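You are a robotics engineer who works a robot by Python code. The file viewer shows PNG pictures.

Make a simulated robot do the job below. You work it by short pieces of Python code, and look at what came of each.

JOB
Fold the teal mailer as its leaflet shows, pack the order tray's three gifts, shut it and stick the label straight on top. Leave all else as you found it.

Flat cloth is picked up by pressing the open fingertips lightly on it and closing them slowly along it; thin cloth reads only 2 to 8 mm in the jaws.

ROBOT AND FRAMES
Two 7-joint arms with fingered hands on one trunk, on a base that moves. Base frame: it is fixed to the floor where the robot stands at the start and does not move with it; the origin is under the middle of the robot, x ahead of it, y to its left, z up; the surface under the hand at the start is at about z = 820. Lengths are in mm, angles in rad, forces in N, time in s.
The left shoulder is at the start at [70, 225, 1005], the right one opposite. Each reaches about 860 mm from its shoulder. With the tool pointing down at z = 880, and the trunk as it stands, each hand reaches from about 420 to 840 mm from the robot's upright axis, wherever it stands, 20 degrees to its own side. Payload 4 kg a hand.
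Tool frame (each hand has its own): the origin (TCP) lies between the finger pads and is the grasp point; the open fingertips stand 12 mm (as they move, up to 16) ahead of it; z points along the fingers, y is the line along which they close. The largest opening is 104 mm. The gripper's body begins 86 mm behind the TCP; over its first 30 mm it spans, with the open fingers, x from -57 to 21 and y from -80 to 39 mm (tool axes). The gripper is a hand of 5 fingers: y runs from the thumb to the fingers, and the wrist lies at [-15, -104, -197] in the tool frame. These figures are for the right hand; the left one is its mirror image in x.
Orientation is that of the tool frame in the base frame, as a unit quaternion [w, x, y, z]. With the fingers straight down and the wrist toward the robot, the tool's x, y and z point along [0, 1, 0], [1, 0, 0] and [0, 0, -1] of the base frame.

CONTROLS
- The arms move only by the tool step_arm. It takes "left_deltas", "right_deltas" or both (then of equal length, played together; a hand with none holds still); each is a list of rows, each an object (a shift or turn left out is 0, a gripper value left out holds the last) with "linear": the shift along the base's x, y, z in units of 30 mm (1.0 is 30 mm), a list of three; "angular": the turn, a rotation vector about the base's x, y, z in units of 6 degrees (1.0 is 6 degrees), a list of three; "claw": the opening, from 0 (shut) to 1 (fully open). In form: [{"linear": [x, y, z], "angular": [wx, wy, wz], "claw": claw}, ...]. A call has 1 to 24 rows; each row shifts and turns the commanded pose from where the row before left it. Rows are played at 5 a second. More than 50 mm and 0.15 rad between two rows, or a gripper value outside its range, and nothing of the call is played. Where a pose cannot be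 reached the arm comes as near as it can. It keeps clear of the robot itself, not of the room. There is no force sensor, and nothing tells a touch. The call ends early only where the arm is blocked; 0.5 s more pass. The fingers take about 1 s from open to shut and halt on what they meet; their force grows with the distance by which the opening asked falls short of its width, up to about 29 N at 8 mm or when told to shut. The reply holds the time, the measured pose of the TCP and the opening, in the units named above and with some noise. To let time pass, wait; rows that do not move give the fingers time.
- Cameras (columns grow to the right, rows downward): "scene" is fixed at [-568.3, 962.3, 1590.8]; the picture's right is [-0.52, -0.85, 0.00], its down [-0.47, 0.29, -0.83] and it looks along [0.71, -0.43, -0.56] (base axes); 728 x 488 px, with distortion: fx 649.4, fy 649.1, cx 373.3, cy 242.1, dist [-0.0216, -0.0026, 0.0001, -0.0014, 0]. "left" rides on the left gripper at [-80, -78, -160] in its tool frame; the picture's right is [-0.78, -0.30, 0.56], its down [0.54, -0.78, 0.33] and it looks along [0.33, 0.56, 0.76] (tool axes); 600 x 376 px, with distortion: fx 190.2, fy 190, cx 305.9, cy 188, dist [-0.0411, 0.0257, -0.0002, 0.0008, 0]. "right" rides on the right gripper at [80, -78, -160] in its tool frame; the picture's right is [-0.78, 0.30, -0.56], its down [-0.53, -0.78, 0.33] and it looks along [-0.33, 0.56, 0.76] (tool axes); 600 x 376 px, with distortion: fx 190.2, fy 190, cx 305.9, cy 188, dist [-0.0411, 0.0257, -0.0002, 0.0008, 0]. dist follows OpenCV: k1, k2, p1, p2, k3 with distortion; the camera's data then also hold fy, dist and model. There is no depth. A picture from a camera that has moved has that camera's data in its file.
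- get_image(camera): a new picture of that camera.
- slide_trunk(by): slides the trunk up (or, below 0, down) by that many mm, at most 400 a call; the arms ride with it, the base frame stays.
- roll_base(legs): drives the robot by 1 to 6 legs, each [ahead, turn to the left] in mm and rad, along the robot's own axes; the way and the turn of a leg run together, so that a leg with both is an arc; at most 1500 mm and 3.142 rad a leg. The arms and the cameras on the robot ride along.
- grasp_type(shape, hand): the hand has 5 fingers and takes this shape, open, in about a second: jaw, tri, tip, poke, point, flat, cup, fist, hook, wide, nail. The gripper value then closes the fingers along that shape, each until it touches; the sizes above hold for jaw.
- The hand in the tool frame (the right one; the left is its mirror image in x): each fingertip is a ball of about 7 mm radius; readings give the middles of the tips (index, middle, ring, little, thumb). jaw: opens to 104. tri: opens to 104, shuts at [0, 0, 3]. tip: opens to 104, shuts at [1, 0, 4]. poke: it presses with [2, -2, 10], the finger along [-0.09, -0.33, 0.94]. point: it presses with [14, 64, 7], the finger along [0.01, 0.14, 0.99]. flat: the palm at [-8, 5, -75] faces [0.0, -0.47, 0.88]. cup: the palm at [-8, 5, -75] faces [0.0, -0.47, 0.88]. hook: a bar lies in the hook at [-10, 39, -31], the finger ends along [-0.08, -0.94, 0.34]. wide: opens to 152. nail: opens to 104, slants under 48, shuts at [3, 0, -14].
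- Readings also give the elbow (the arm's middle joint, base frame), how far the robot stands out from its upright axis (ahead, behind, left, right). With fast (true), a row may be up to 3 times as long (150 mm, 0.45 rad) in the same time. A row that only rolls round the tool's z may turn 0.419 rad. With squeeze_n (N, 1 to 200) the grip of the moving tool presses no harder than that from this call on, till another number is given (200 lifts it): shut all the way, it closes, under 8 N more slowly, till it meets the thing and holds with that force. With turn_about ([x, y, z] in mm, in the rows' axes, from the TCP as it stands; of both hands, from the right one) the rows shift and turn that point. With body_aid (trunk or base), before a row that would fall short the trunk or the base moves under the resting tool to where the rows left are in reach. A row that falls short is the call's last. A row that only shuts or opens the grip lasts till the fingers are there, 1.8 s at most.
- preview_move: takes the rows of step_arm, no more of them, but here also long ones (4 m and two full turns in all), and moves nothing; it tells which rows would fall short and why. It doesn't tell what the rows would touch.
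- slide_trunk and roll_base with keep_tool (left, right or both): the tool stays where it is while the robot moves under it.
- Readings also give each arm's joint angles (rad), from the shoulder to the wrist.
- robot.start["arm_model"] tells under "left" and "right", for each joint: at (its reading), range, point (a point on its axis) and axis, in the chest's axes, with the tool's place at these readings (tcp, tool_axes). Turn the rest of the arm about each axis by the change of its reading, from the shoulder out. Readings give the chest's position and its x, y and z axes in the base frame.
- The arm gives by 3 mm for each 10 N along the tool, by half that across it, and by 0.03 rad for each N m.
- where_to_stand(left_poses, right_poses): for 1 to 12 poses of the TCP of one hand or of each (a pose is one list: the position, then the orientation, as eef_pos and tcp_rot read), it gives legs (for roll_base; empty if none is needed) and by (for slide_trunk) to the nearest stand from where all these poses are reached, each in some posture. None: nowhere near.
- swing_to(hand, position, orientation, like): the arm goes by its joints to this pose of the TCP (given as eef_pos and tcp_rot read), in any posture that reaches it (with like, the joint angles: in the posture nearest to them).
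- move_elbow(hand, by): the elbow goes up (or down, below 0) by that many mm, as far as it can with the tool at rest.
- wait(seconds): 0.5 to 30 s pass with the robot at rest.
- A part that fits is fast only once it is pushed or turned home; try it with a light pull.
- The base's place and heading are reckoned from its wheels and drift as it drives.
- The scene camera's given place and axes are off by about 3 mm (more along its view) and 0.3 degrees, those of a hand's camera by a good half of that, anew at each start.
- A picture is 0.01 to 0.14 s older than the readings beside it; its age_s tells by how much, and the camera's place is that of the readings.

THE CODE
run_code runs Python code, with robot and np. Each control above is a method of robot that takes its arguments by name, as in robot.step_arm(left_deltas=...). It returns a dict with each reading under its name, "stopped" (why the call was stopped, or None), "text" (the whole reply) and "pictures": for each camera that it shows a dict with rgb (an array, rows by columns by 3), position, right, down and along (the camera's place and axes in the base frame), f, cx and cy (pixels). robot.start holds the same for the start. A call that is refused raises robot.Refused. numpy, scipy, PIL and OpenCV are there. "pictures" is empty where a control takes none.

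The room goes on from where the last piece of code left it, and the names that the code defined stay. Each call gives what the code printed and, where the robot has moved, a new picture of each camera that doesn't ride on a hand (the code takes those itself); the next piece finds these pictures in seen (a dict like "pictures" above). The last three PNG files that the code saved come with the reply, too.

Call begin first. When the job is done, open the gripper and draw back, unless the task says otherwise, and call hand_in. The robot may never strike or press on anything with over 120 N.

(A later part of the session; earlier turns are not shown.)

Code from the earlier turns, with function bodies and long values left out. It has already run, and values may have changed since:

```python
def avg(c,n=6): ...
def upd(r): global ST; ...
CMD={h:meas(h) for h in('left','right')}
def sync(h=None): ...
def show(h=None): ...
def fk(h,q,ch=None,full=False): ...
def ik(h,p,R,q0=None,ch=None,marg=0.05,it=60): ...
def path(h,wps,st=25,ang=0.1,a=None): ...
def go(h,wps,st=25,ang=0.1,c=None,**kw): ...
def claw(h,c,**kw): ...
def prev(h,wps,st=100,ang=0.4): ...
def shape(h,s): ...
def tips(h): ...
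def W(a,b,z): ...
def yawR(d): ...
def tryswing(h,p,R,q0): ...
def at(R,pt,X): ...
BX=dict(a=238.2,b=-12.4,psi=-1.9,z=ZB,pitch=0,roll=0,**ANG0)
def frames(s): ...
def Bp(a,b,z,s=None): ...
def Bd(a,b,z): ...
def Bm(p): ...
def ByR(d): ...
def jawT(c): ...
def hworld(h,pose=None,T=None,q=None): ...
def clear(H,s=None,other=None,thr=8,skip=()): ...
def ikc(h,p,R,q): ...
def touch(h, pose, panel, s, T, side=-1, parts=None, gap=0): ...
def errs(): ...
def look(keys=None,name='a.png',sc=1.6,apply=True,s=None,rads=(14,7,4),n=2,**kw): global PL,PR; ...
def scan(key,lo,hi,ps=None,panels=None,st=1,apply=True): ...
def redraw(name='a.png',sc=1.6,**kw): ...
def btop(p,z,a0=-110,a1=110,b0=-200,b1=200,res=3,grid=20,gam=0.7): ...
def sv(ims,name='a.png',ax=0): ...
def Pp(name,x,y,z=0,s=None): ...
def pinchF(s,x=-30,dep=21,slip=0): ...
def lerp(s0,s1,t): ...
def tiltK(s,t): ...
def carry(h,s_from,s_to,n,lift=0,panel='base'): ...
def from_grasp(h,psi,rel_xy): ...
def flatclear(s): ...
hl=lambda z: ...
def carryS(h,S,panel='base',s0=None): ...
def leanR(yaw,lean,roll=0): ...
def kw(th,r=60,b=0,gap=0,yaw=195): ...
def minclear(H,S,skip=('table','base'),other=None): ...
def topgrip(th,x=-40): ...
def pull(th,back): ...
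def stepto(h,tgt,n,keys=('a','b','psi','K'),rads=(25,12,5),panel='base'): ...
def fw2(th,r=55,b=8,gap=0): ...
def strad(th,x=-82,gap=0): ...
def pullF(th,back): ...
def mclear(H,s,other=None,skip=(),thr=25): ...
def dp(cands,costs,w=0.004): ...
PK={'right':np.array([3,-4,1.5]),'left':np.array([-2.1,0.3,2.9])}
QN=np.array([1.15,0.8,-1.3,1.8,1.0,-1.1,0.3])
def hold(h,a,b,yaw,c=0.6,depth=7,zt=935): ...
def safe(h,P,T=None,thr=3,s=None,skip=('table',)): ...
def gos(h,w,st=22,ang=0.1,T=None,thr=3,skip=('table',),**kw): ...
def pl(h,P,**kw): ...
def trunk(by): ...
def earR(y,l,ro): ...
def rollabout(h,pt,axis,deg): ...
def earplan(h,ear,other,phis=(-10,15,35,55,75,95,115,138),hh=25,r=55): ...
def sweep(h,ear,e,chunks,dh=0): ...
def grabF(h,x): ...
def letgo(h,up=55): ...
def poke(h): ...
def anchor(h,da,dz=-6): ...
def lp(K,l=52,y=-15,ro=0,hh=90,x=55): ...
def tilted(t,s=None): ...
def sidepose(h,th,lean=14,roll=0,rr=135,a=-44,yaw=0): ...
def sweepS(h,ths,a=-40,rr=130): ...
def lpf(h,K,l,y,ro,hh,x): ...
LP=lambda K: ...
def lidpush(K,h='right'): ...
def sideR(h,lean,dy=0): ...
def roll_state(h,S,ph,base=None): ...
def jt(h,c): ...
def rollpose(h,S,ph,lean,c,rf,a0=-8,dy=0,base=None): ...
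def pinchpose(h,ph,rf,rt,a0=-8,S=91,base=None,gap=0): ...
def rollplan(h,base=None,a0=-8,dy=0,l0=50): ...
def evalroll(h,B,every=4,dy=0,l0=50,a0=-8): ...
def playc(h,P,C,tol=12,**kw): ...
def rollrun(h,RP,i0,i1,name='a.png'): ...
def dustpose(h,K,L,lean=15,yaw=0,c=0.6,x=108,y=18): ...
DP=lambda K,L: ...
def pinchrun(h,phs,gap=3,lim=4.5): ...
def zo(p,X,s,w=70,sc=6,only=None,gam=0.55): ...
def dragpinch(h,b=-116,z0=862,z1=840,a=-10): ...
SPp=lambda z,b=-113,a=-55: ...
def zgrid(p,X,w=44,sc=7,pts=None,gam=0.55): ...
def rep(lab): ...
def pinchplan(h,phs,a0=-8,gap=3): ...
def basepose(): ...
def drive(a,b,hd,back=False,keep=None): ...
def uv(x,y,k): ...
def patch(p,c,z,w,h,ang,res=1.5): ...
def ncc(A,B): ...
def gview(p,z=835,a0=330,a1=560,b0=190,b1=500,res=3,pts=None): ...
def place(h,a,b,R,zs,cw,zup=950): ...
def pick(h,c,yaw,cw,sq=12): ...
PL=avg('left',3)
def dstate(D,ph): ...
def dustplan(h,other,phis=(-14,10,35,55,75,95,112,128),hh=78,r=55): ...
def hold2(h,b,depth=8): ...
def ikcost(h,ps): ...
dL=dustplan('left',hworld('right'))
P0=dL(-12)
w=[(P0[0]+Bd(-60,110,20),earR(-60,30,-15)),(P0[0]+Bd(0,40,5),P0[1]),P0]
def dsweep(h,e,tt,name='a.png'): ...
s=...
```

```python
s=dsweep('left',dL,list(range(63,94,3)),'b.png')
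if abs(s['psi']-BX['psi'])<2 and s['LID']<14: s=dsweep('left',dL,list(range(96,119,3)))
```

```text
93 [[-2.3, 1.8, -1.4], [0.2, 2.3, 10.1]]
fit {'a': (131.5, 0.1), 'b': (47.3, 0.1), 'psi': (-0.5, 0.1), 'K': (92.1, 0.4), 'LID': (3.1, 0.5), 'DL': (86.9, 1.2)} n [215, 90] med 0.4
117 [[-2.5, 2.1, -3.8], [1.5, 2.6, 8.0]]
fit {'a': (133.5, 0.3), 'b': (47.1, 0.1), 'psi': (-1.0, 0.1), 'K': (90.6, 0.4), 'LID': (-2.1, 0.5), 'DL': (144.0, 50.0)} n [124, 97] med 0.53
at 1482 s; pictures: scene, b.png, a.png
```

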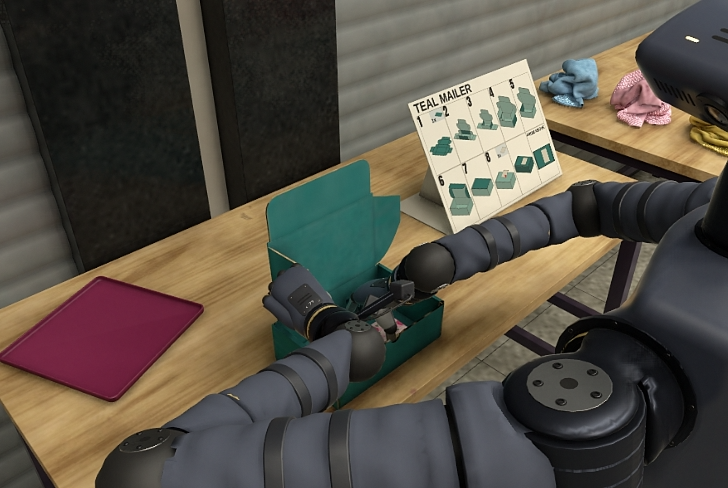

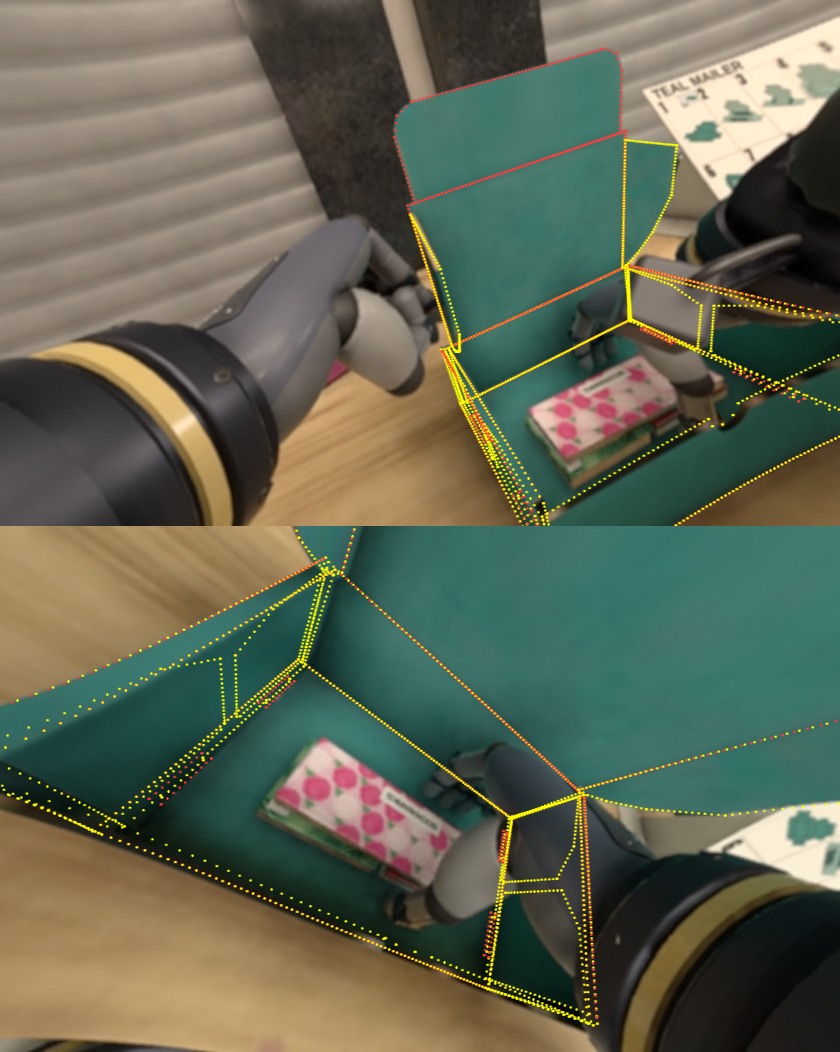

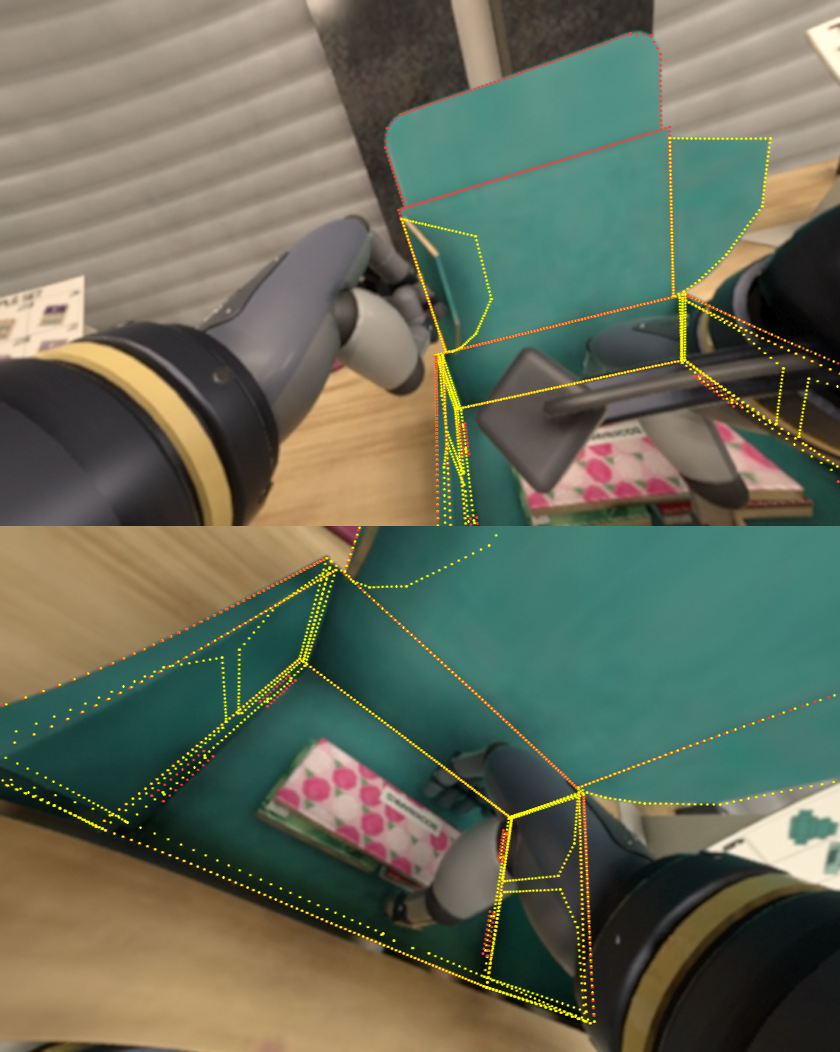

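```python
Bk=dict(BX);BX.update(K=s['K'],LID=s['LID']);scan('DL',95,130,ps=[PL],apply=False);BX.update(Bk)
HR=hworld('right')
for p in (117,125): print(p,{k:round(v) for k,v in clear(hworld('left',dL(p),'poke'),dstate('DL',p),HR,thr=25).items() if '/' in k})
pl('left',[dL(p) for p in (120,123,125)]);print(errs());PL=avg('left',2)
BX.update(K=s['K'],LID=s['LID']);scan('DL',95,135,ps=[PL],apply=False);BX.update(Bk)
pl('left',[dL(p) for p in range(122,66,-3)])
p,R=CMD['left'];go('left',[p+Bd(-25,30,0),(W(40,300,1000),yawR(-25))],st=20,tol=9)
s=look(('a','b','psi','K','LID','DL'),s=dict(BX,DL=84,K=90),sc=1.4,rads=(22,10,5));scan('DL',60,100,ps=[PL],apply=False)
```

```text
scan DL [(111.0, 2.05), (102.0, 1.62), (119.0, 0.78)]
117 {'Tp/cam': 26}
125 {'Tp/cam': 24, 'Tm/cam': 30}
MSG ['left hand out of reach, approached as far as the arm can: row 1 (row 1: joint 5 at its end (1 is at the shoulder); short by 4.0 mm and 0.0 rad)']
STOPPED None
left pos [148.7 642.5 976. ] err [-8.3  7.6 -4.2] rerr [-0.4 -0.5  0.1] grip 0.0 elbow [-192.4, 936.7, 1133.1] q [1.367, 0.871, -1.845, 2.178, 2.862, 1.133, -0.983]
right pos [147.1 516.7 833.6] err [0.7 2.9 8.4] rerr [-0.  -0.6  0. ] grip 76.7 elbow [29.0, 168.6, 1042.9] q [1.089, 0.384, -1.478, 1.756, 0.475, -1.428, 1.398]
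Traceback (most recent call last):
  File "code203", line 4, in <module>
    pl('left',[dL(p) for p in (120,123,125)]);print(errs());PL=avg('left',2)
    ~~^^^^^^^^^^^^^^^^^^^^^^^^^^^^^^^^^^^^^^^
  File "code84", line 15, in pl
    def pl(h,P,**kw): kw.setdefault('tol',12);return play(**{('L' if h=='left' else 'Rr'):P},**kw)
                                                     ~~~~^^^^^^^^^^^^^^^^^^^^^^^^^^^^^^^^^^^^^^^^^
Stop
at 1483 s; pictures: scene
```

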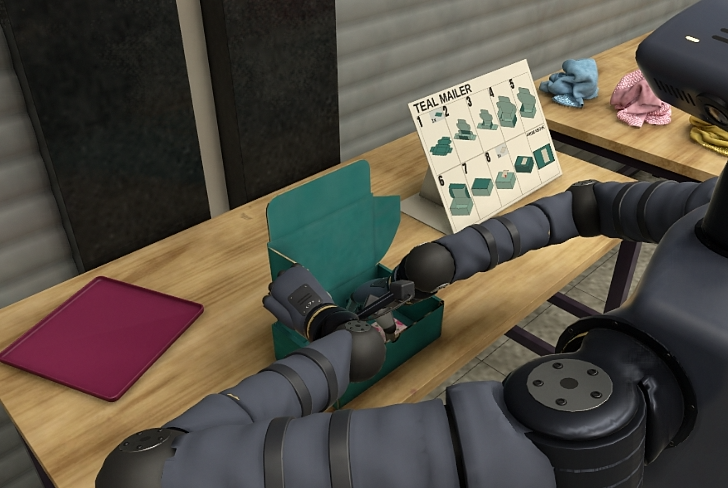

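```python
print(errs())
X=Pp('DL',78,55,-9,dstate('DL',124))
for y,l,ro in ((-45,45,-30),(-40,45,-30),(-45,45,-15),(-30,45,-15),(-30,55,-30),(-30,35,-30),(-30,45,-45)):
    ps=at(earR(y,l,ro),PK['left'],X)
    import io,contextlib
    with contextlib.redirect_stdout(io.StringIO()): t=prev('left',[ps])['text']
    print((y,l,ro),t[:90].replace('\n',' '),{k:round(v) for k,v in clear(hworld('left',ps,'poke'),dstate('DL',120),HR,thr=8).items()})
```

```text
[[-0.0, -0.0, 0.0], [0.0, 0.0, 0.0]]
(-45, 45, -30) every row is in reach left fingertips at the last pose, as now bent (base frame): [[161.0, {'Im-DL': -3, 'It-DL': -3, 'Ip-DL': 3}
(-40, 45, -30) every row is in reach left fingertips at the last pose, as now bent (base frame): [[161.0, {'Im-DL': -3, 'It-DL': -2, 'Ip-DL': 4}
(-45, 45, -15) every row is in reach left fingertips at the last pose, as now bent (base frame): [[162.0, {'It-DL': -4, 'Im-DL': -4, 'Ip-DL': 0, 'Mm-DL': 8, 'Mp-DL': 8}
(-30, 45, -15) every row is in reach left fingertips at the last pose, as now bent (base frame): [[161.0, {'Im-DL': -4, 'It-DL': -3, 'Ip-DL': 1}
(-30, 55, -30) every row is in reach left fingertips at the last pose, as now bent (base frame): [[161.0, {'It-DL': -2, 'Im-DL': 0}
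(-30, 35, -30) left hand would fall short: row 1 (row 1: joint 5 at its end (1 is at the shoulder); short {'Im-DL': -4, 'It-DL': -3, 'Ip-DL': 0}
(-30, 45, -45) left hand would fall short: row 1 (row 1: joint 5 at its end (1 is at the shoulder); short {'It-DL': -2, 'Im-DL': 0}
at 1483 s; pictures: scene
```

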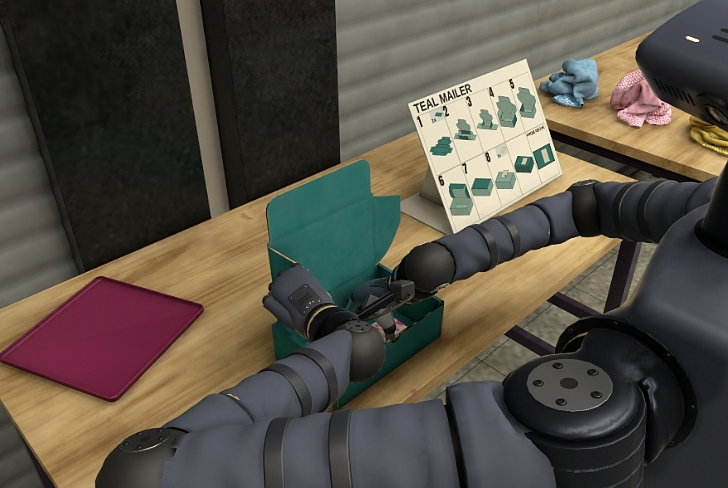

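```python
CMD['right']=(CMD['right'][0]-np.array([0.7,2.9,8.4]),CMD['right'][1])
Rf=earR(-38,50,-30);pf=lambda p:at(Rf,PK['left'],Pp('DL',78,55,-9,dstate('DL',p)))
go('left',[pf(114),pf(121)],st=4,ang=0.05,tol=12);upd(robot.wait(seconds=0.5));print(errs());PL=avg('left',2)
BX.update(K=s['K'],LID=s['LID']);scan('DL',95,135,ps=[PL],apply=False);BX.update(Bk)
pl('left',[pf(p) for p in range(118,100,-3)]);go('left',[dL(98)],st=6,ang=0.06,tol=12)
pl('left',[dL(p) for p in range(95,66,-3)])
p,R=CMD['left'];go('left',[p+Bd(-25,30,0),p+Bd(-60,110,30)],st=20,tol=9);show('left')
s=look(('a','b','psi','K','LID','DL'),s=dict(BX,DL=84,K=90),sc=1.4,rads=(22,10,5));scan('DL',60,100,ps=[PL],apply=False)
```

```text
[[2.4, -1.6, 0.8], [0.9, 1.8, 9.2]]
scan DL [(119.0, 1.75), (97.0, 1.09), (132.0, 1.02)]
left pos [  55.6  779.2 1007. ] err [ 0.3 -1.1  3.3] rerr [-0.  -0.2  0.1] grip 0.0 elbow [-405.0, 971.7, 1112.0] q [0.077, 1.354, -0.281, 1.955, 2.597, -0.396, -0.995]
fit {'a': (131.6, 0.1), 'b': (47.1, 0.1), 'psi': (-0.8, 0.1), 'K': (88.8, 0.4), 'LID': (-0.9, 0.6), 'DL': (78.4, 4.2)} n [344, 103] med 0.41
scan DL [(81.0, 2.9)]
at 1492 s; pictures: scene, a.png
```

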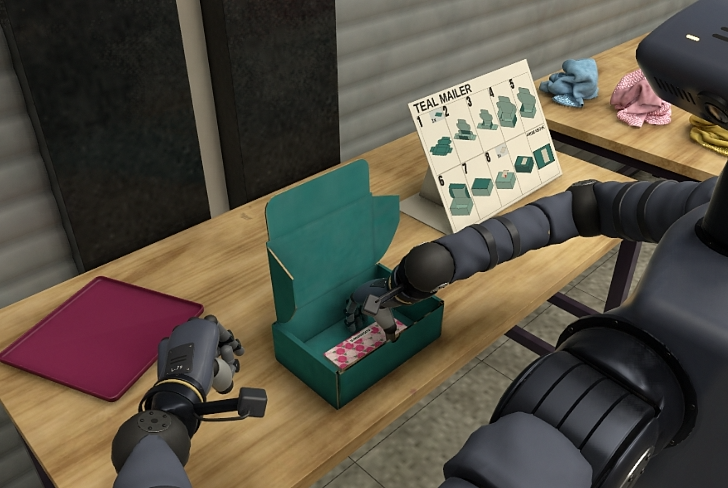

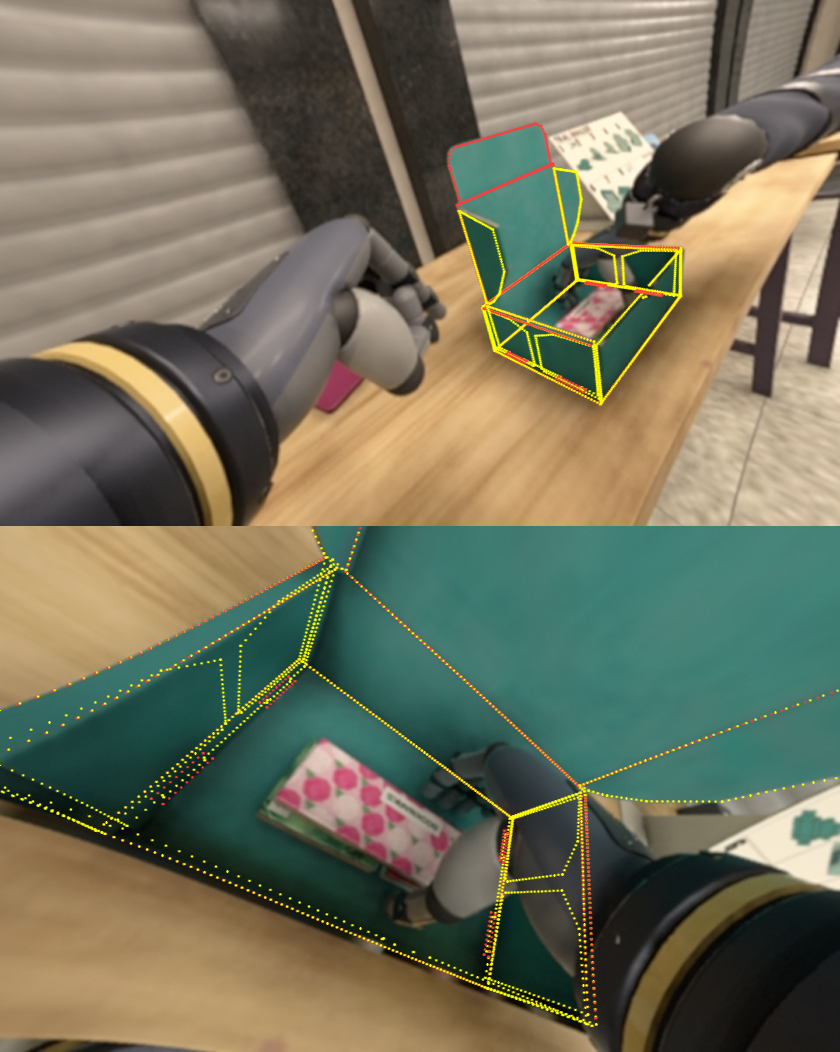

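```python
BX.update(DL=81,K=88.5,LID=-1)
Rf=earR(-42,52,-30);pf=lambda p:at(Rf,PK['left'],Pp('DL',78,55,-9,dict(BX,DL=p,K=90,LID=0)))
for p in (72,90,110,127): print(p,{k:round(v) for k,v in clear(hworld('left',pf(p),'poke'),dict(BX,DL=max(81,p),K=90),HR,thr=8).items()})
w=[(pf(70)[0]+Bd(-20,30,5),Rf),pf(70)]
with contextlib.redirect_stdout(io.StringIO()): t=prev('left',w+[pf(p) for p in (90,110,127)])['text']
print(t[:200]);assert t.startswith('every')
gos('left',w,T='poke',thr=1)
pl('left',[pf(p) for p in range(73,128,3)]);upd(robot.wait(seconds=0.5));print(errs());PL=avg('left',2)
scan('DL',105,140,ps=[PL],apply=False)
pl('left',[pf(p) for p in range(124,68,-3)])
p,R=CMD['left'];go('left',[p+Bd(-25,30,0),p+Bd(-70,110,30)],st=20,tol=9);show('left')
s=look(('a','b','psi','K','LID'),s=dict(BX,DL=86),sc=1.4,rads=(22,10,5));scan('DL',60,100,ps=[PL])
```

```text
72 {}
90 {'It-DL': 1, 'Im-DL': 4}
110 {'It-DL': 2, 'Im-DL': 4}
127 {'Im-DL': 3, 'It-DL': 3}
every row is in reach
left fingertips at the last pose, as now bent (base frame): [[159.0, 628.0, 980.0], [123.0, 657.0, 1003.0], [118.0, 674.0, 999.0], [115.0, 687.0, 998.0], [125.0, 641.0, 1006.0]]
[[0.5, -3.2, 2.5], [1.1, 1.9, 9.0]]
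scan DL [(126.0, 2.39), (105.0, 1.12)]
left pos [  56.6  776.  1011.6] err [ 3.3 -2.1  3.5] rerr [ 0.1 -0.1 -0.2] grip 0.0 elbow [-404.9, 979.4, 1170.2] q [0.546, 1.543, -1.026, 2.236, 2.129, 0.412, -0.414]
fit {'a': (131.6, 0.1), 'b': (47.0, 0.1), 'psi': (-0.8, 0.1), 'K': (88.2, 0.4), 'LID': (-0.8, 0.6)} n [250, 107] med 0.62
scan DL [(65.0, 2.75), (90.0, 2.74)]
at 1504 s; pictures: scene, a.png
```

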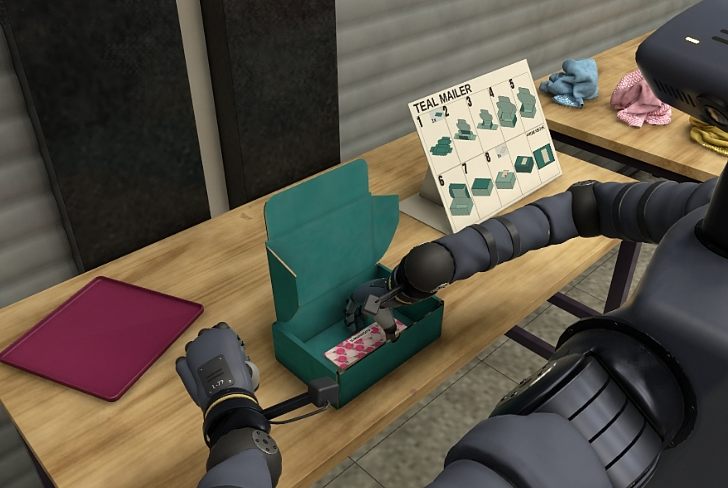

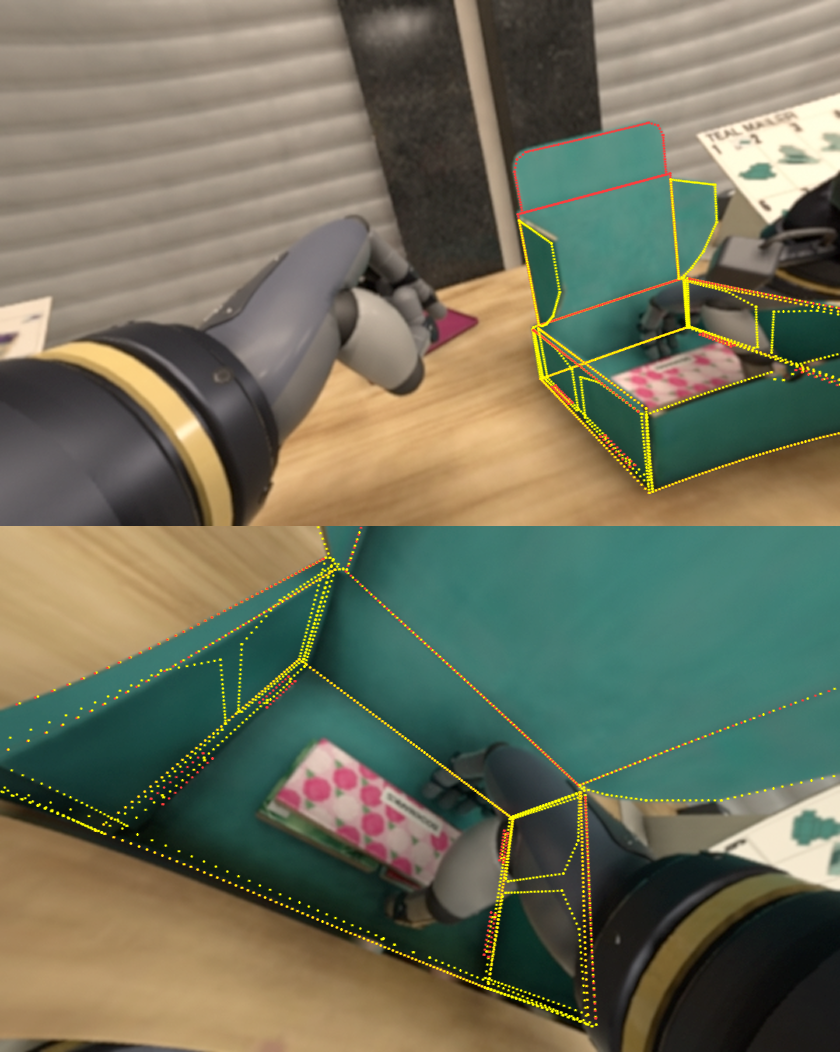

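```python
BX['DL']=88
gos('left',[W(20,330,1030)],T='poke')
tryswing('left',W(20,320,1020),yawR(-20),QN)
p,R=CMD['right'];go('right',[p+[0,0,14],Bp(-7,-25,905),Bp(-25,-30,950)],st=14,tol=14)
gos('right',[(W(20,-190,1000),yawR(25))],T=jawT(.74));sync()
shape('left','jaw');claw('left',0.74);poke('right');sync()
look(('a','b','psi','K','LID'),sc=1.2,name='b.png');scan('DL',70,100)
gos('left',[(Bp(-60,60,975),ByR(-10)),(Bp(-20,25,950),ByR(0))],T=jawT(.74))
hold2('left',25)
look(('a','b','psi','K'),sc=1.2)
dR=dustplan('right',hworld('left'))
```

```text
target [ 1.2   1.46 -1.06  2.34  1.29 -1.15  0.59] 0.01
left pos [ -20.9  782.5 1019.1] err [ 0.2  0.2 -0.9] rerr [-0.2 -0.1 -0.3] grip 0.0 elbow [-373.5, 983.9, 1170.8] q [0.986, 1.445, -0.857, 2.339, 1.276, -1.159, 0.579]
left jaw [[-6.6, 53.2, 4.7], [11.6, 53.0, 4.8], [26.7, 50.7, 2.0], [44.9, 47.9, -14.5], [-1.0, -57.0, 1.1]] 95.0
tip [ 2.5 -0.1  3.6] [  5.4  -3.4 -40.2]
fit {'a': (129.5, 0.1), 'b': (45.6, 0.1), 'psi': (-0.8, 0.1), 'K': (88.2, 0.7), 'LID': (-1.2, 1.3)} n [313, 298] med 0.37
scan DL [(88.0, 3.21), (71.0, 2.65)]
[-0.6  1.7  1. ] [[37.9, 20.7, 846.9], [38.2, 37.3, 847.5], [-53.8, 27.6, 847.8]]
hold [[0.3, 2.2, 8.5], [-0.9, -1.4, 0.9]] [[39.4, 21.4, 830.2], [40.3, 37.2, 831.7], [-51.9, 28.9, 830.5]]
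fit {'a': (128.9, 0.2), 'b': (45.6, 0.1), 'psi': (-0.8, 0.1), 'K': (87.6, 0.2)} n [65, 263] med 0.3
DR [((105, 30, 30), 11.9), ((105, 45, 30), 1.6), ((90, 45, 30), 0.4), ((75, 45, 30), 0.5), ((45, 45, 30), 0.9), ((30, 45, 30), 1.6), ((30, 45, 30), 2.5), ((30, 45, 30), 3.6)]
at 1529 s; pictures: scene, b.png, a.png
```

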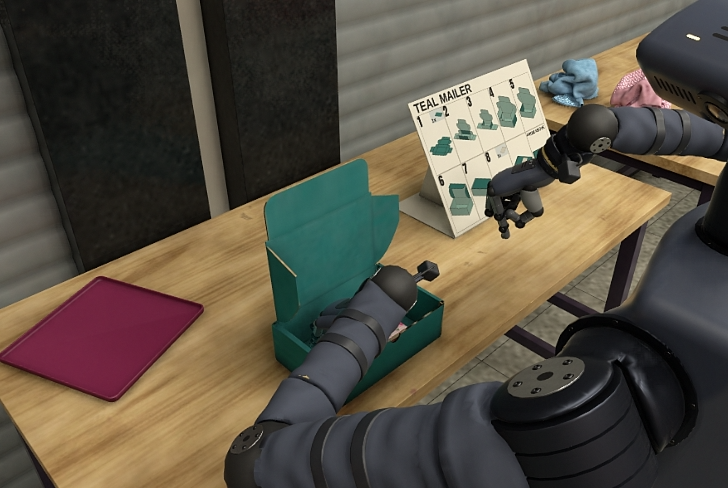

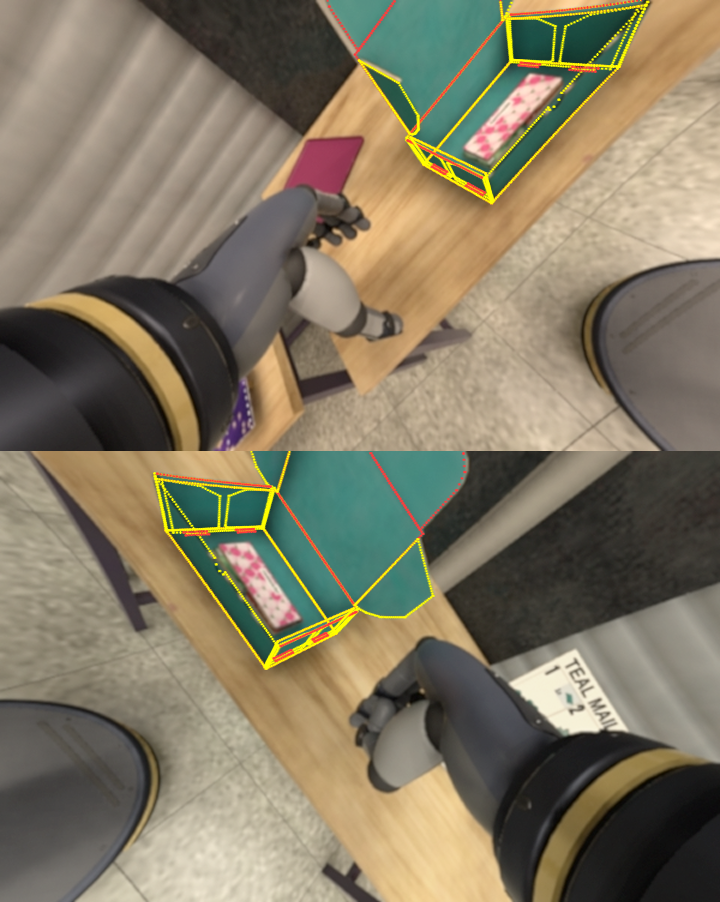

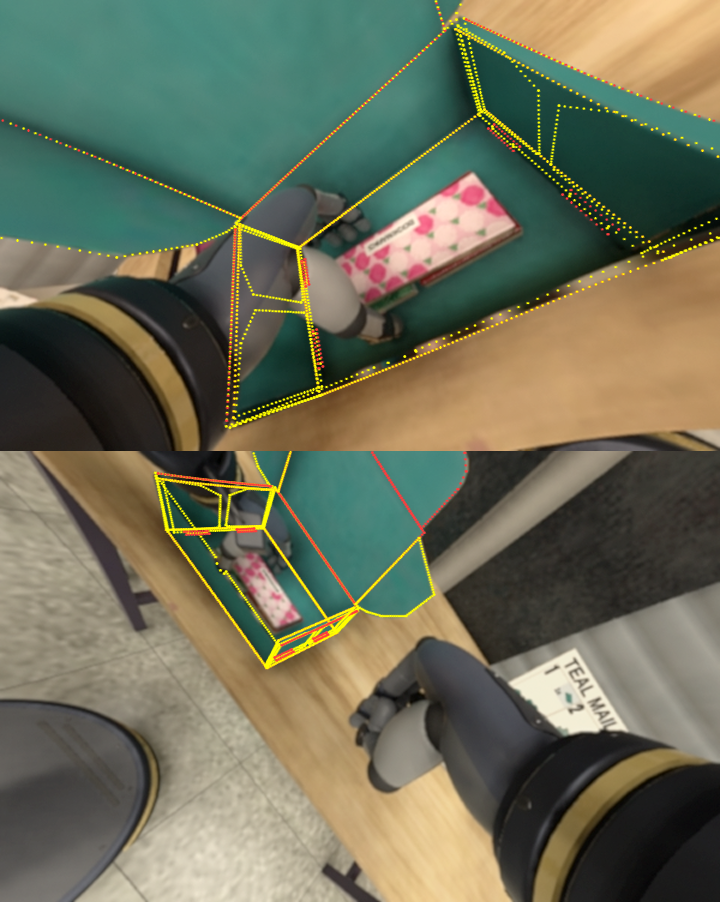

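```python
phs_=(-14,10,35,55,75,95,130);Gd=np.array([(75,45,0),(90,45,30),(90,45,30),(75,45,30),(56,48,30),(42,52,30),(42,52,30)])
def dstate(D,ph):
    return dict(BX,**{D:ph,'K':np.interp(ph,[0,12,90,120],[BX['K'],91.5,91.5,90]),'LID':np.interp(ph,[0,8,25,55,90,120],[BX['LID'],2,7,7,2,0])})
dR=lambda ph:at(earR(*[np.interp(ph,phs_,Gd[:,i]) for i in range(3)]),PK['right'],Pp('DR',-78,55,-9,dstate('DR',ph)))
HL=hworld('left')
for p in (-12,0,20,60,90,126): print(p,{k:round(v) for k,v in clear(hworld('right',dR(p),'poke'),dstate('DR',max(p,0)),HL,thr=14).items()})
P0=dR(-12);w=[(P0[0]+Bd(-60,-110,20),earR(60,30,15)),(P0[0]+Bd(0,-40,5),P0[1]),P0]
with contextlib.redirect_stdout(io.StringIO()): t=prev('right',w+[dR(p) for p in range(0,128,14)])['text']
print(t[:250]);assert t.startswith('every')
gos('right',w,T='poke',thr=2,st=20);show('right')
s=dsweep('right',dR,list(range(-10,31,3)),'b.png')
if abs(s['psi']-BX['psi'])<2 and s['LID']<16: s=dsweep('right',dR,list(range(33,61,3)))
```

```text
-12 {'Ip-DR': 4, 'Tm-DR': 4, 'Tt-DR': 4, 'Im-DR': 6, 'It-DR': 11}
0 {'It-DR': 0, 'Ip-DR': 1, 'Im-DR': 1, 'Tt-DR': 7, 'Tm-DR': 8, 'Mm-DR': 10, 'Mp-DR': 12}
20 {'It-DR': 0, 'Im-DR': 5, 'Tm-DR': 9, 'Tt-DR': 10}
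60 {'It-DR': 1, 'Im-DR': 4, 'Tm-DR': 13, 'Ip-DR': 13}
90 {'It-DR': 1, 'Im-DR': 4, 'Ip-DR': 12}
126 {'Im-DR': 2, 'It-DR': 2, 'Ip-DR': 10}
every row is in reach
right fingertips at the last pose, as now bent (base frame): [[188.0, 459.0, 977.0], [168.0, 418.0, 1002.0], [171.0, 401.0, 998.0], [173.0, 387.0, 996.0], [163.0, 433.0, 1004.0]]
right pos [285.2 399.2 977.5] err [ 1.2 -0.3 -1. ] rerr [ 0.  -0.1  0. ] grip 0.1 elbow [-2.2, 80.0, 1046.1] q [0.969, 0.646, -0.826, 1.023, 2.395, -1.127, -1.442]
29 [[1.5, -0.2, 8.7], [-0.2, -3.8, 0.1]]
fit {'a': (129.4, 0.2), 'b': (45.9, 0.1), 'psi': (-0.5, 0.1), 'K': (85.1, 0.4), 'LID': (17.7, 0.6), 'DR': (27.7, 0.4)} n [62, 369] med 1.08
at 1537 s; pictures: scene, b.png
```

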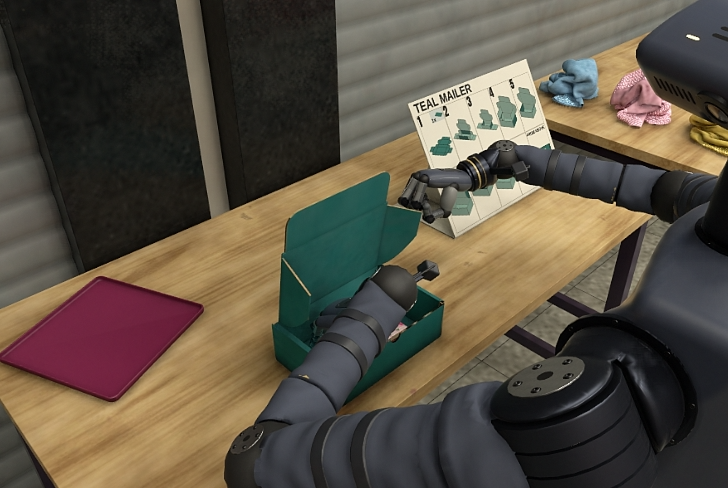

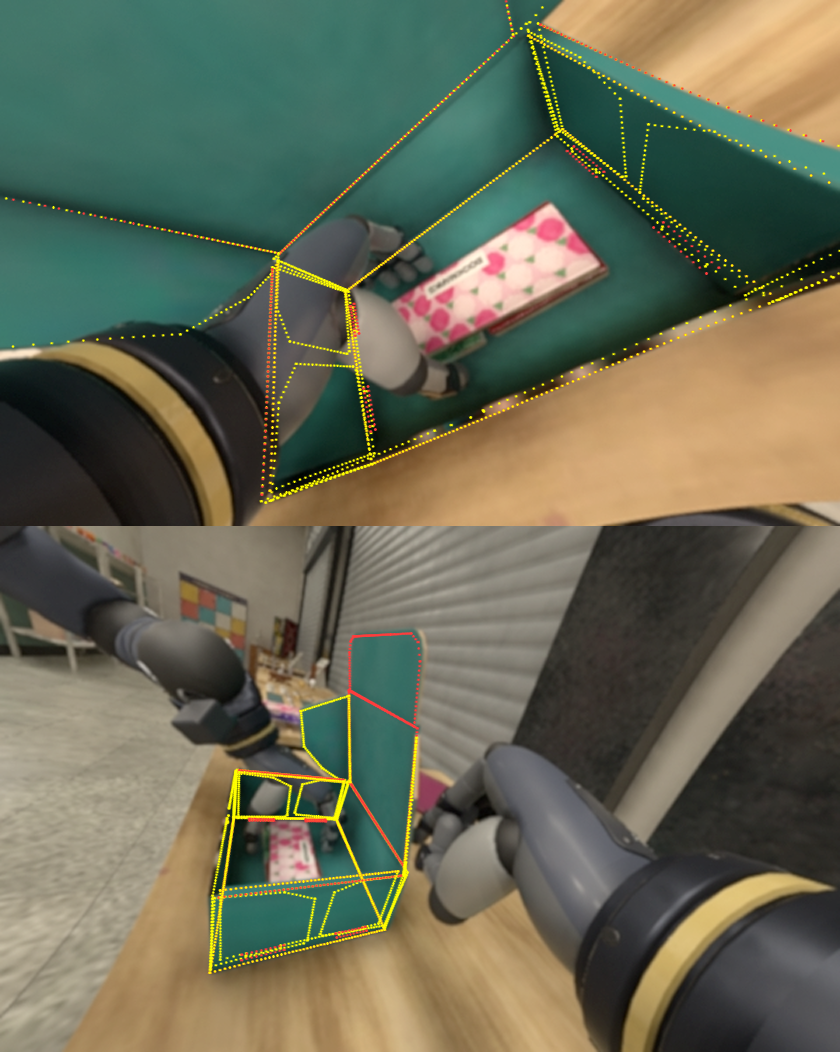

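```python
s=dsweep('right',dR,list(range(33,64,3)))
assert abs(s['psi']-BX['psi'])<2 and s['K']+s['LID']<106
s=dsweep('right',dR,list(range(66,94,3)),'b.png')
assert abs(s['psi']-BX['psi'])<2 and s['K']+s['LID']<104
pl('right',[dR(p) for p in range(96,127,3)]);upd(robot.wait(seconds=0.5));print(errs());PR=avg('right',2)
Bk=dict(BX);BX.update(K=90.5,LID=-1);scan('DR',105,140,ps=[PR],apply=False);BX.update(Bk)
pl('right',[dR(p) for p in range(123,68,-3)])
p,R=CMD['right'];go('right',[p+Bd(-25,-30,0),p+Bd(-70,-110,30)],st=20,tol=9);show('right')
s=look(('a','b','psi','K','LID'),s=dict(BX,DR=86),sc=1.4,rads=(22,10,5));scan('DR',74,100,ps=[PR]);scan('DL',74,100,ps=[PR]);redraw(sc=1.4)
```

```text
63 [[1.5, -0.3, 8.6], [0.3, -1.9, 0.2]]
fit {'a': (129.9, 0.1), 'b': (46.0, 0.1), 'psi': (-0.7, 0.1), 'K': (88.9, 0.4), 'LID': (11.2, 0.6), 'DR': (87.1, 30.3)} n [67, 332] med 0.79
93 [[1.5, -0.3, 8.6], [-0.3, -3.0, 0.2]]
fit {'a': (133.7, 0.1), 'b': (45.6, 0.1), 'psi': (-1.4, 0.1), 'K': (91.6, 0.6), 'LID': (5.5, 0.9), 'DR': (81.6, 0.6)} n [94, 196] med 0.63
[[1.4, -0.3, 8.6], [-1.1, -3.1, -0.3]]
scan DR [(127.0, 2.14), (134.0, 1.24), (106.0, 0.56)]
right pos [ 146.2  279.9 1003. ] err [-0.7 -1.4 -0.1] rerr [ 0.  -0.2  0.5] grip 0.1 elbow [-201.3, -91.4, 1082.3] q [-0.173, 1.265, -0.035, 2.063, 2.374, -0.318, -0.82]
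fit {'a': (130.2, 0.1), 'b': (45.9, 0.1), 'psi': (-0.8, 0.1), 'K': (89.3, 0.5), 'LID': (1.5, 0.9)} n [84, 365] med 0.44
scan DR [(85.0, 1.5), (96.0, 0.76)]
scan DL [(93.0, 1.87)]
at 1553 s; pictures: scene, b.png, a.png
```

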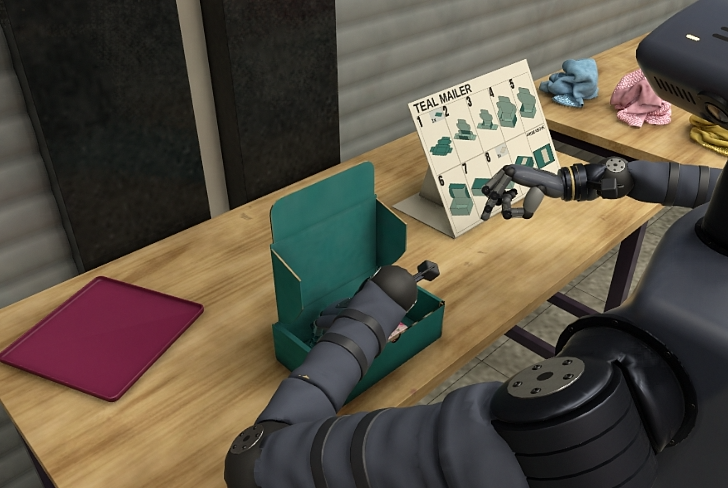

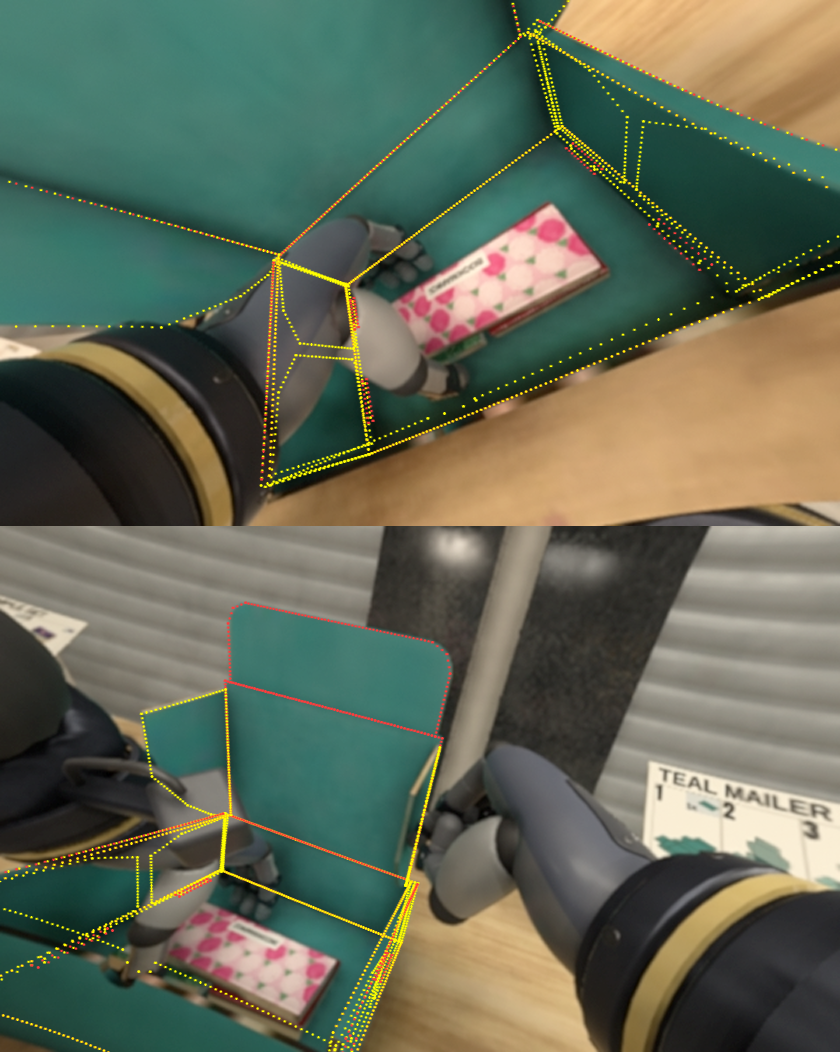

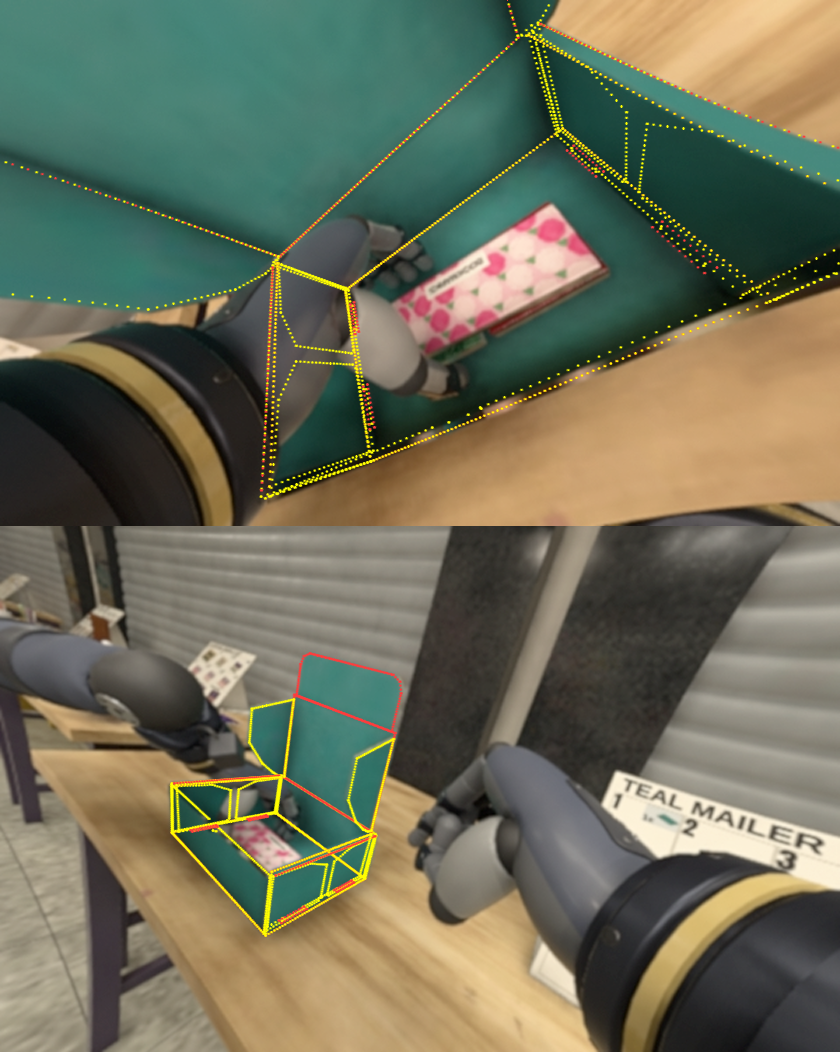

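```python
BX.update(DL=88,DR=87)
gos('right',[W(10,-240,1030)],T='poke')
tryswing('right',W(10,-230,1030),yawR(20),QN)
shape('right','jaw');claw('right',0.35);sync('right')
print(Bm(Pp('T',50,57,0)))
def tstate(T): return dict(BX,T=T,K=90,LID=np.interp(T,[0,10,30,90],[BX['LID']+BX['K']-90,6,7,4]))
def tpose(T,b=-55,y=57,lean=None):
    l=np.interp(T,[0,20,45,70,92],[12,35,50,60,64]) if lean is None else lean
    return at(leanR(5,l),[0,0,3.5],Pp('T',-b,y,0,tstate(T)))
HL=hworld('left');q=np.array(QN)
for i,T in enumerate((0,10,20,35,50,70,90)):
    ps=tpose(T);q,e=(ik('right',ps[0],ps[1],q) if i==0 else ikc('right',ps[0],ps[1],q))
    print(T,Bm(ps[0]).round(),q.round(2),round(e,1),{k:round(v) for k,v in clear(hworld('right',ps,jawT(0.03),q),tstate(T),HL,thr=25).items() if ('/' in k or v<4)})
```

```text
target [ 1.22  1.44 -1.05  2.35  1.32 -1.18  0.58] 0.01
right pos [  91.3  243.9 1030.9] err [0.3 0.1 0.9] rerr [-0.2 -0.1 -0. ] grip 0.1 elbow [-135.0, -88.5, 1171.6] q [1.147, 1.426, -0.963, 2.349, 1.314, -1.197, 0.585]
right jaw [[4.2, 52.6, 3.2], [-11.2, 56.4, 3.8], [-26.4, 53.1, 2.5], [-43.9, 48.2, -15.1], [-0.3, -55.8, 2.0]] 96.4
[  73.8  -50.  1105.5]
0 [  72.  -55. 1109.] [ 1.46  0.43 -1.15  1.75  0.76 -1.57  1.05] 0.0 {'It-T': -1, 'Tt-T': 0, 'Mt-T': 1, 'Rt-T': 3}
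10 [  43.  -55. 1106.] [ 1.48  0.53 -1.28  2.    0.57 -1.54  1.26] 0.0 {'It-T': 0, 'Tt-T': 1, 'Mt-T': 1, 'Rt-T': 3}
20 [  32.  -55. 1101.] [ 1.43  0.57 -1.38  2.14  0.3  -1.53  1.39] 0.0 {'It-T': 0, 'Tt-T': 1, 'Mt-T': 1, 'Rt-T': 3}
35 [  18.  -55. 1092.] [ 1.34  0.58 -1.43  2.23  0.01 -1.56  1.44] 0.0 {'It-T': 0, 'Tt-T': 1, 'Mt-T': 1, 'Rt-T': 3}
50 [  10.  -55. 1082.] [ 1.18  0.58 -1.43  2.26 -0.28 -1.55  1.43] 0.0 {'It-T': 0, 'Tt-T': 0, 'Mt-T': 1, 'Rt-T': 3}
70 [   5.  -55. 1064.] [ 0.99  0.58 -1.41  2.23 -0.59 -1.47  1.42] 0.0 {'It-T': -1, 'Tt-T': 0, 'Mt-T': 0, 'Rt-T': 2}
90 [   6.  -55. 1046.] [ 0.83  0.57 -1.35  2.18 -0.77 -1.37  1.43] 0.0 {'It-T': -1, 'Tt-T': -1, 'Mt-T': -1, 'Rt-T': 1, 'Tp/cam': 12, 'cam/wrist': 18, 'palm/cam': 21, 'Tm/cam': 24, 'wrist/cam': 26}
at 1561 s; pictures: scene
```

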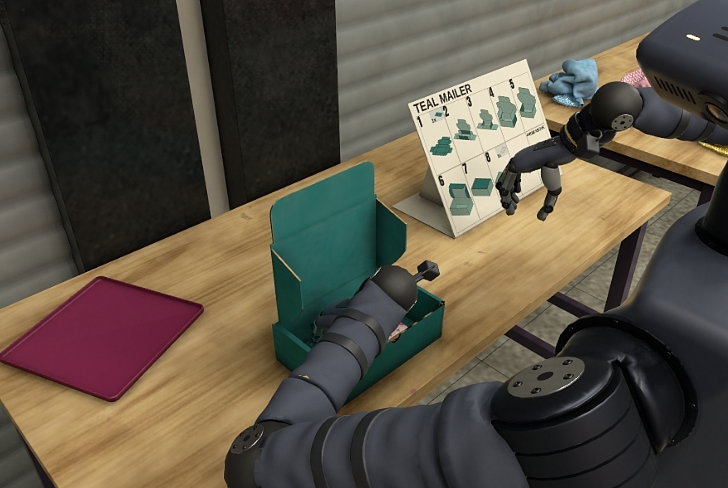

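```python
import inspect
print(BX)
show()
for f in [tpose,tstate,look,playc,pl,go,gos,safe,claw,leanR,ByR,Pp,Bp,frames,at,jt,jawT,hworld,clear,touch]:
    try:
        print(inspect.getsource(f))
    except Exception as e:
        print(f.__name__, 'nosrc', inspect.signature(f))
```

```text
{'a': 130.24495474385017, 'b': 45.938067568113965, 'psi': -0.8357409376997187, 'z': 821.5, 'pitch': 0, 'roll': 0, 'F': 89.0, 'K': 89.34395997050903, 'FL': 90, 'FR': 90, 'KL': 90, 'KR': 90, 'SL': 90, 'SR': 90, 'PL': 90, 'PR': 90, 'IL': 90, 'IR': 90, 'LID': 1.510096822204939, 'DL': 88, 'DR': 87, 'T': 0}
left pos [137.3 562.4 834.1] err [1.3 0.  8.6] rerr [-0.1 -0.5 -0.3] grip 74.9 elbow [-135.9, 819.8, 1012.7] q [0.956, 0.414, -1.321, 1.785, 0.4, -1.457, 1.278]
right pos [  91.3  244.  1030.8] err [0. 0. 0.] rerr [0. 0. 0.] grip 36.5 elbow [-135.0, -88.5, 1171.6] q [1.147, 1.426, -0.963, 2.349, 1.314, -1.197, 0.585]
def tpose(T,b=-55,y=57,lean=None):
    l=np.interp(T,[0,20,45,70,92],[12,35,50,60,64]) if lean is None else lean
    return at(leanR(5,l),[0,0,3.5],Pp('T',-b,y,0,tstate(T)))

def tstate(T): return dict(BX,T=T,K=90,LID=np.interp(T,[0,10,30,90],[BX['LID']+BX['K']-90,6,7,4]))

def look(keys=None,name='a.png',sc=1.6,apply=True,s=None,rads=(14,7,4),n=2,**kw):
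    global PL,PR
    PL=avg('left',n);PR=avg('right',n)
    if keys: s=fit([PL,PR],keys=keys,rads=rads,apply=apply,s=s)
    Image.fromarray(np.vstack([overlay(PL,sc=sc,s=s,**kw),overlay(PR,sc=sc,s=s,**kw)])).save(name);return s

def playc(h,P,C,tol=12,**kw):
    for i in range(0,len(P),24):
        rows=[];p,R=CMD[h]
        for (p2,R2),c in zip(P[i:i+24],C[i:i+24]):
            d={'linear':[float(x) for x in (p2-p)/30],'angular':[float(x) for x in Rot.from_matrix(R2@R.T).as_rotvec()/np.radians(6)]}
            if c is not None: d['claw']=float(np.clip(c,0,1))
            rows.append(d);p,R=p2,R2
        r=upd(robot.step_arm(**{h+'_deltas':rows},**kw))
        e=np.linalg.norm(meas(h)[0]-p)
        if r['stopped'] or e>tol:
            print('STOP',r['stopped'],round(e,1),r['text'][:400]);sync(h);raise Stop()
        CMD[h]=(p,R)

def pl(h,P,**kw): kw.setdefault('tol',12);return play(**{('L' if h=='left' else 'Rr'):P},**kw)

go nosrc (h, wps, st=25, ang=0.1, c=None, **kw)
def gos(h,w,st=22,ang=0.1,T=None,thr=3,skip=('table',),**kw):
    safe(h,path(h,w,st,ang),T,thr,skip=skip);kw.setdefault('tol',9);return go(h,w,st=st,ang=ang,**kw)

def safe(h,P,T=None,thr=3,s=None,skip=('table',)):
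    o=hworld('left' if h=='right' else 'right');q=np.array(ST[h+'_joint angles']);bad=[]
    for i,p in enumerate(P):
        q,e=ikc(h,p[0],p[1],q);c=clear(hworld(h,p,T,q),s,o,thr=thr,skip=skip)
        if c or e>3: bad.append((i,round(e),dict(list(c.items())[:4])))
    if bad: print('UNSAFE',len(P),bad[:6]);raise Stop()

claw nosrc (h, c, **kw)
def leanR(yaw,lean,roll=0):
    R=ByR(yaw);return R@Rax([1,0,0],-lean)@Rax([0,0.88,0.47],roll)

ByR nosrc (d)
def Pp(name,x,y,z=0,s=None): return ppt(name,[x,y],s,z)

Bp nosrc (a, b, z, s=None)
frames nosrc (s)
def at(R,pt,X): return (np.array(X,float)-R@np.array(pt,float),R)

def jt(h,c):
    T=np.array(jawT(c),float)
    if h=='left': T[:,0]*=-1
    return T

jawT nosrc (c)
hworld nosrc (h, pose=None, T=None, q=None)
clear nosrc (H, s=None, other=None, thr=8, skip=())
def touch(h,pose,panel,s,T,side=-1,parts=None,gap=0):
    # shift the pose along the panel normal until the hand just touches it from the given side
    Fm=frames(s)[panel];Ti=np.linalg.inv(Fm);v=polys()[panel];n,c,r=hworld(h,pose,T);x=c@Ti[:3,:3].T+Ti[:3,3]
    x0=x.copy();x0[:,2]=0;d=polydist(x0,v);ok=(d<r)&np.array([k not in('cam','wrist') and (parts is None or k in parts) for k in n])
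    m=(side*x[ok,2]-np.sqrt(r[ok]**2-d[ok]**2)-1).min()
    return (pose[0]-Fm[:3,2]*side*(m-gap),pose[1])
at 1561 s; pictures: none, as the robot has not moved
```

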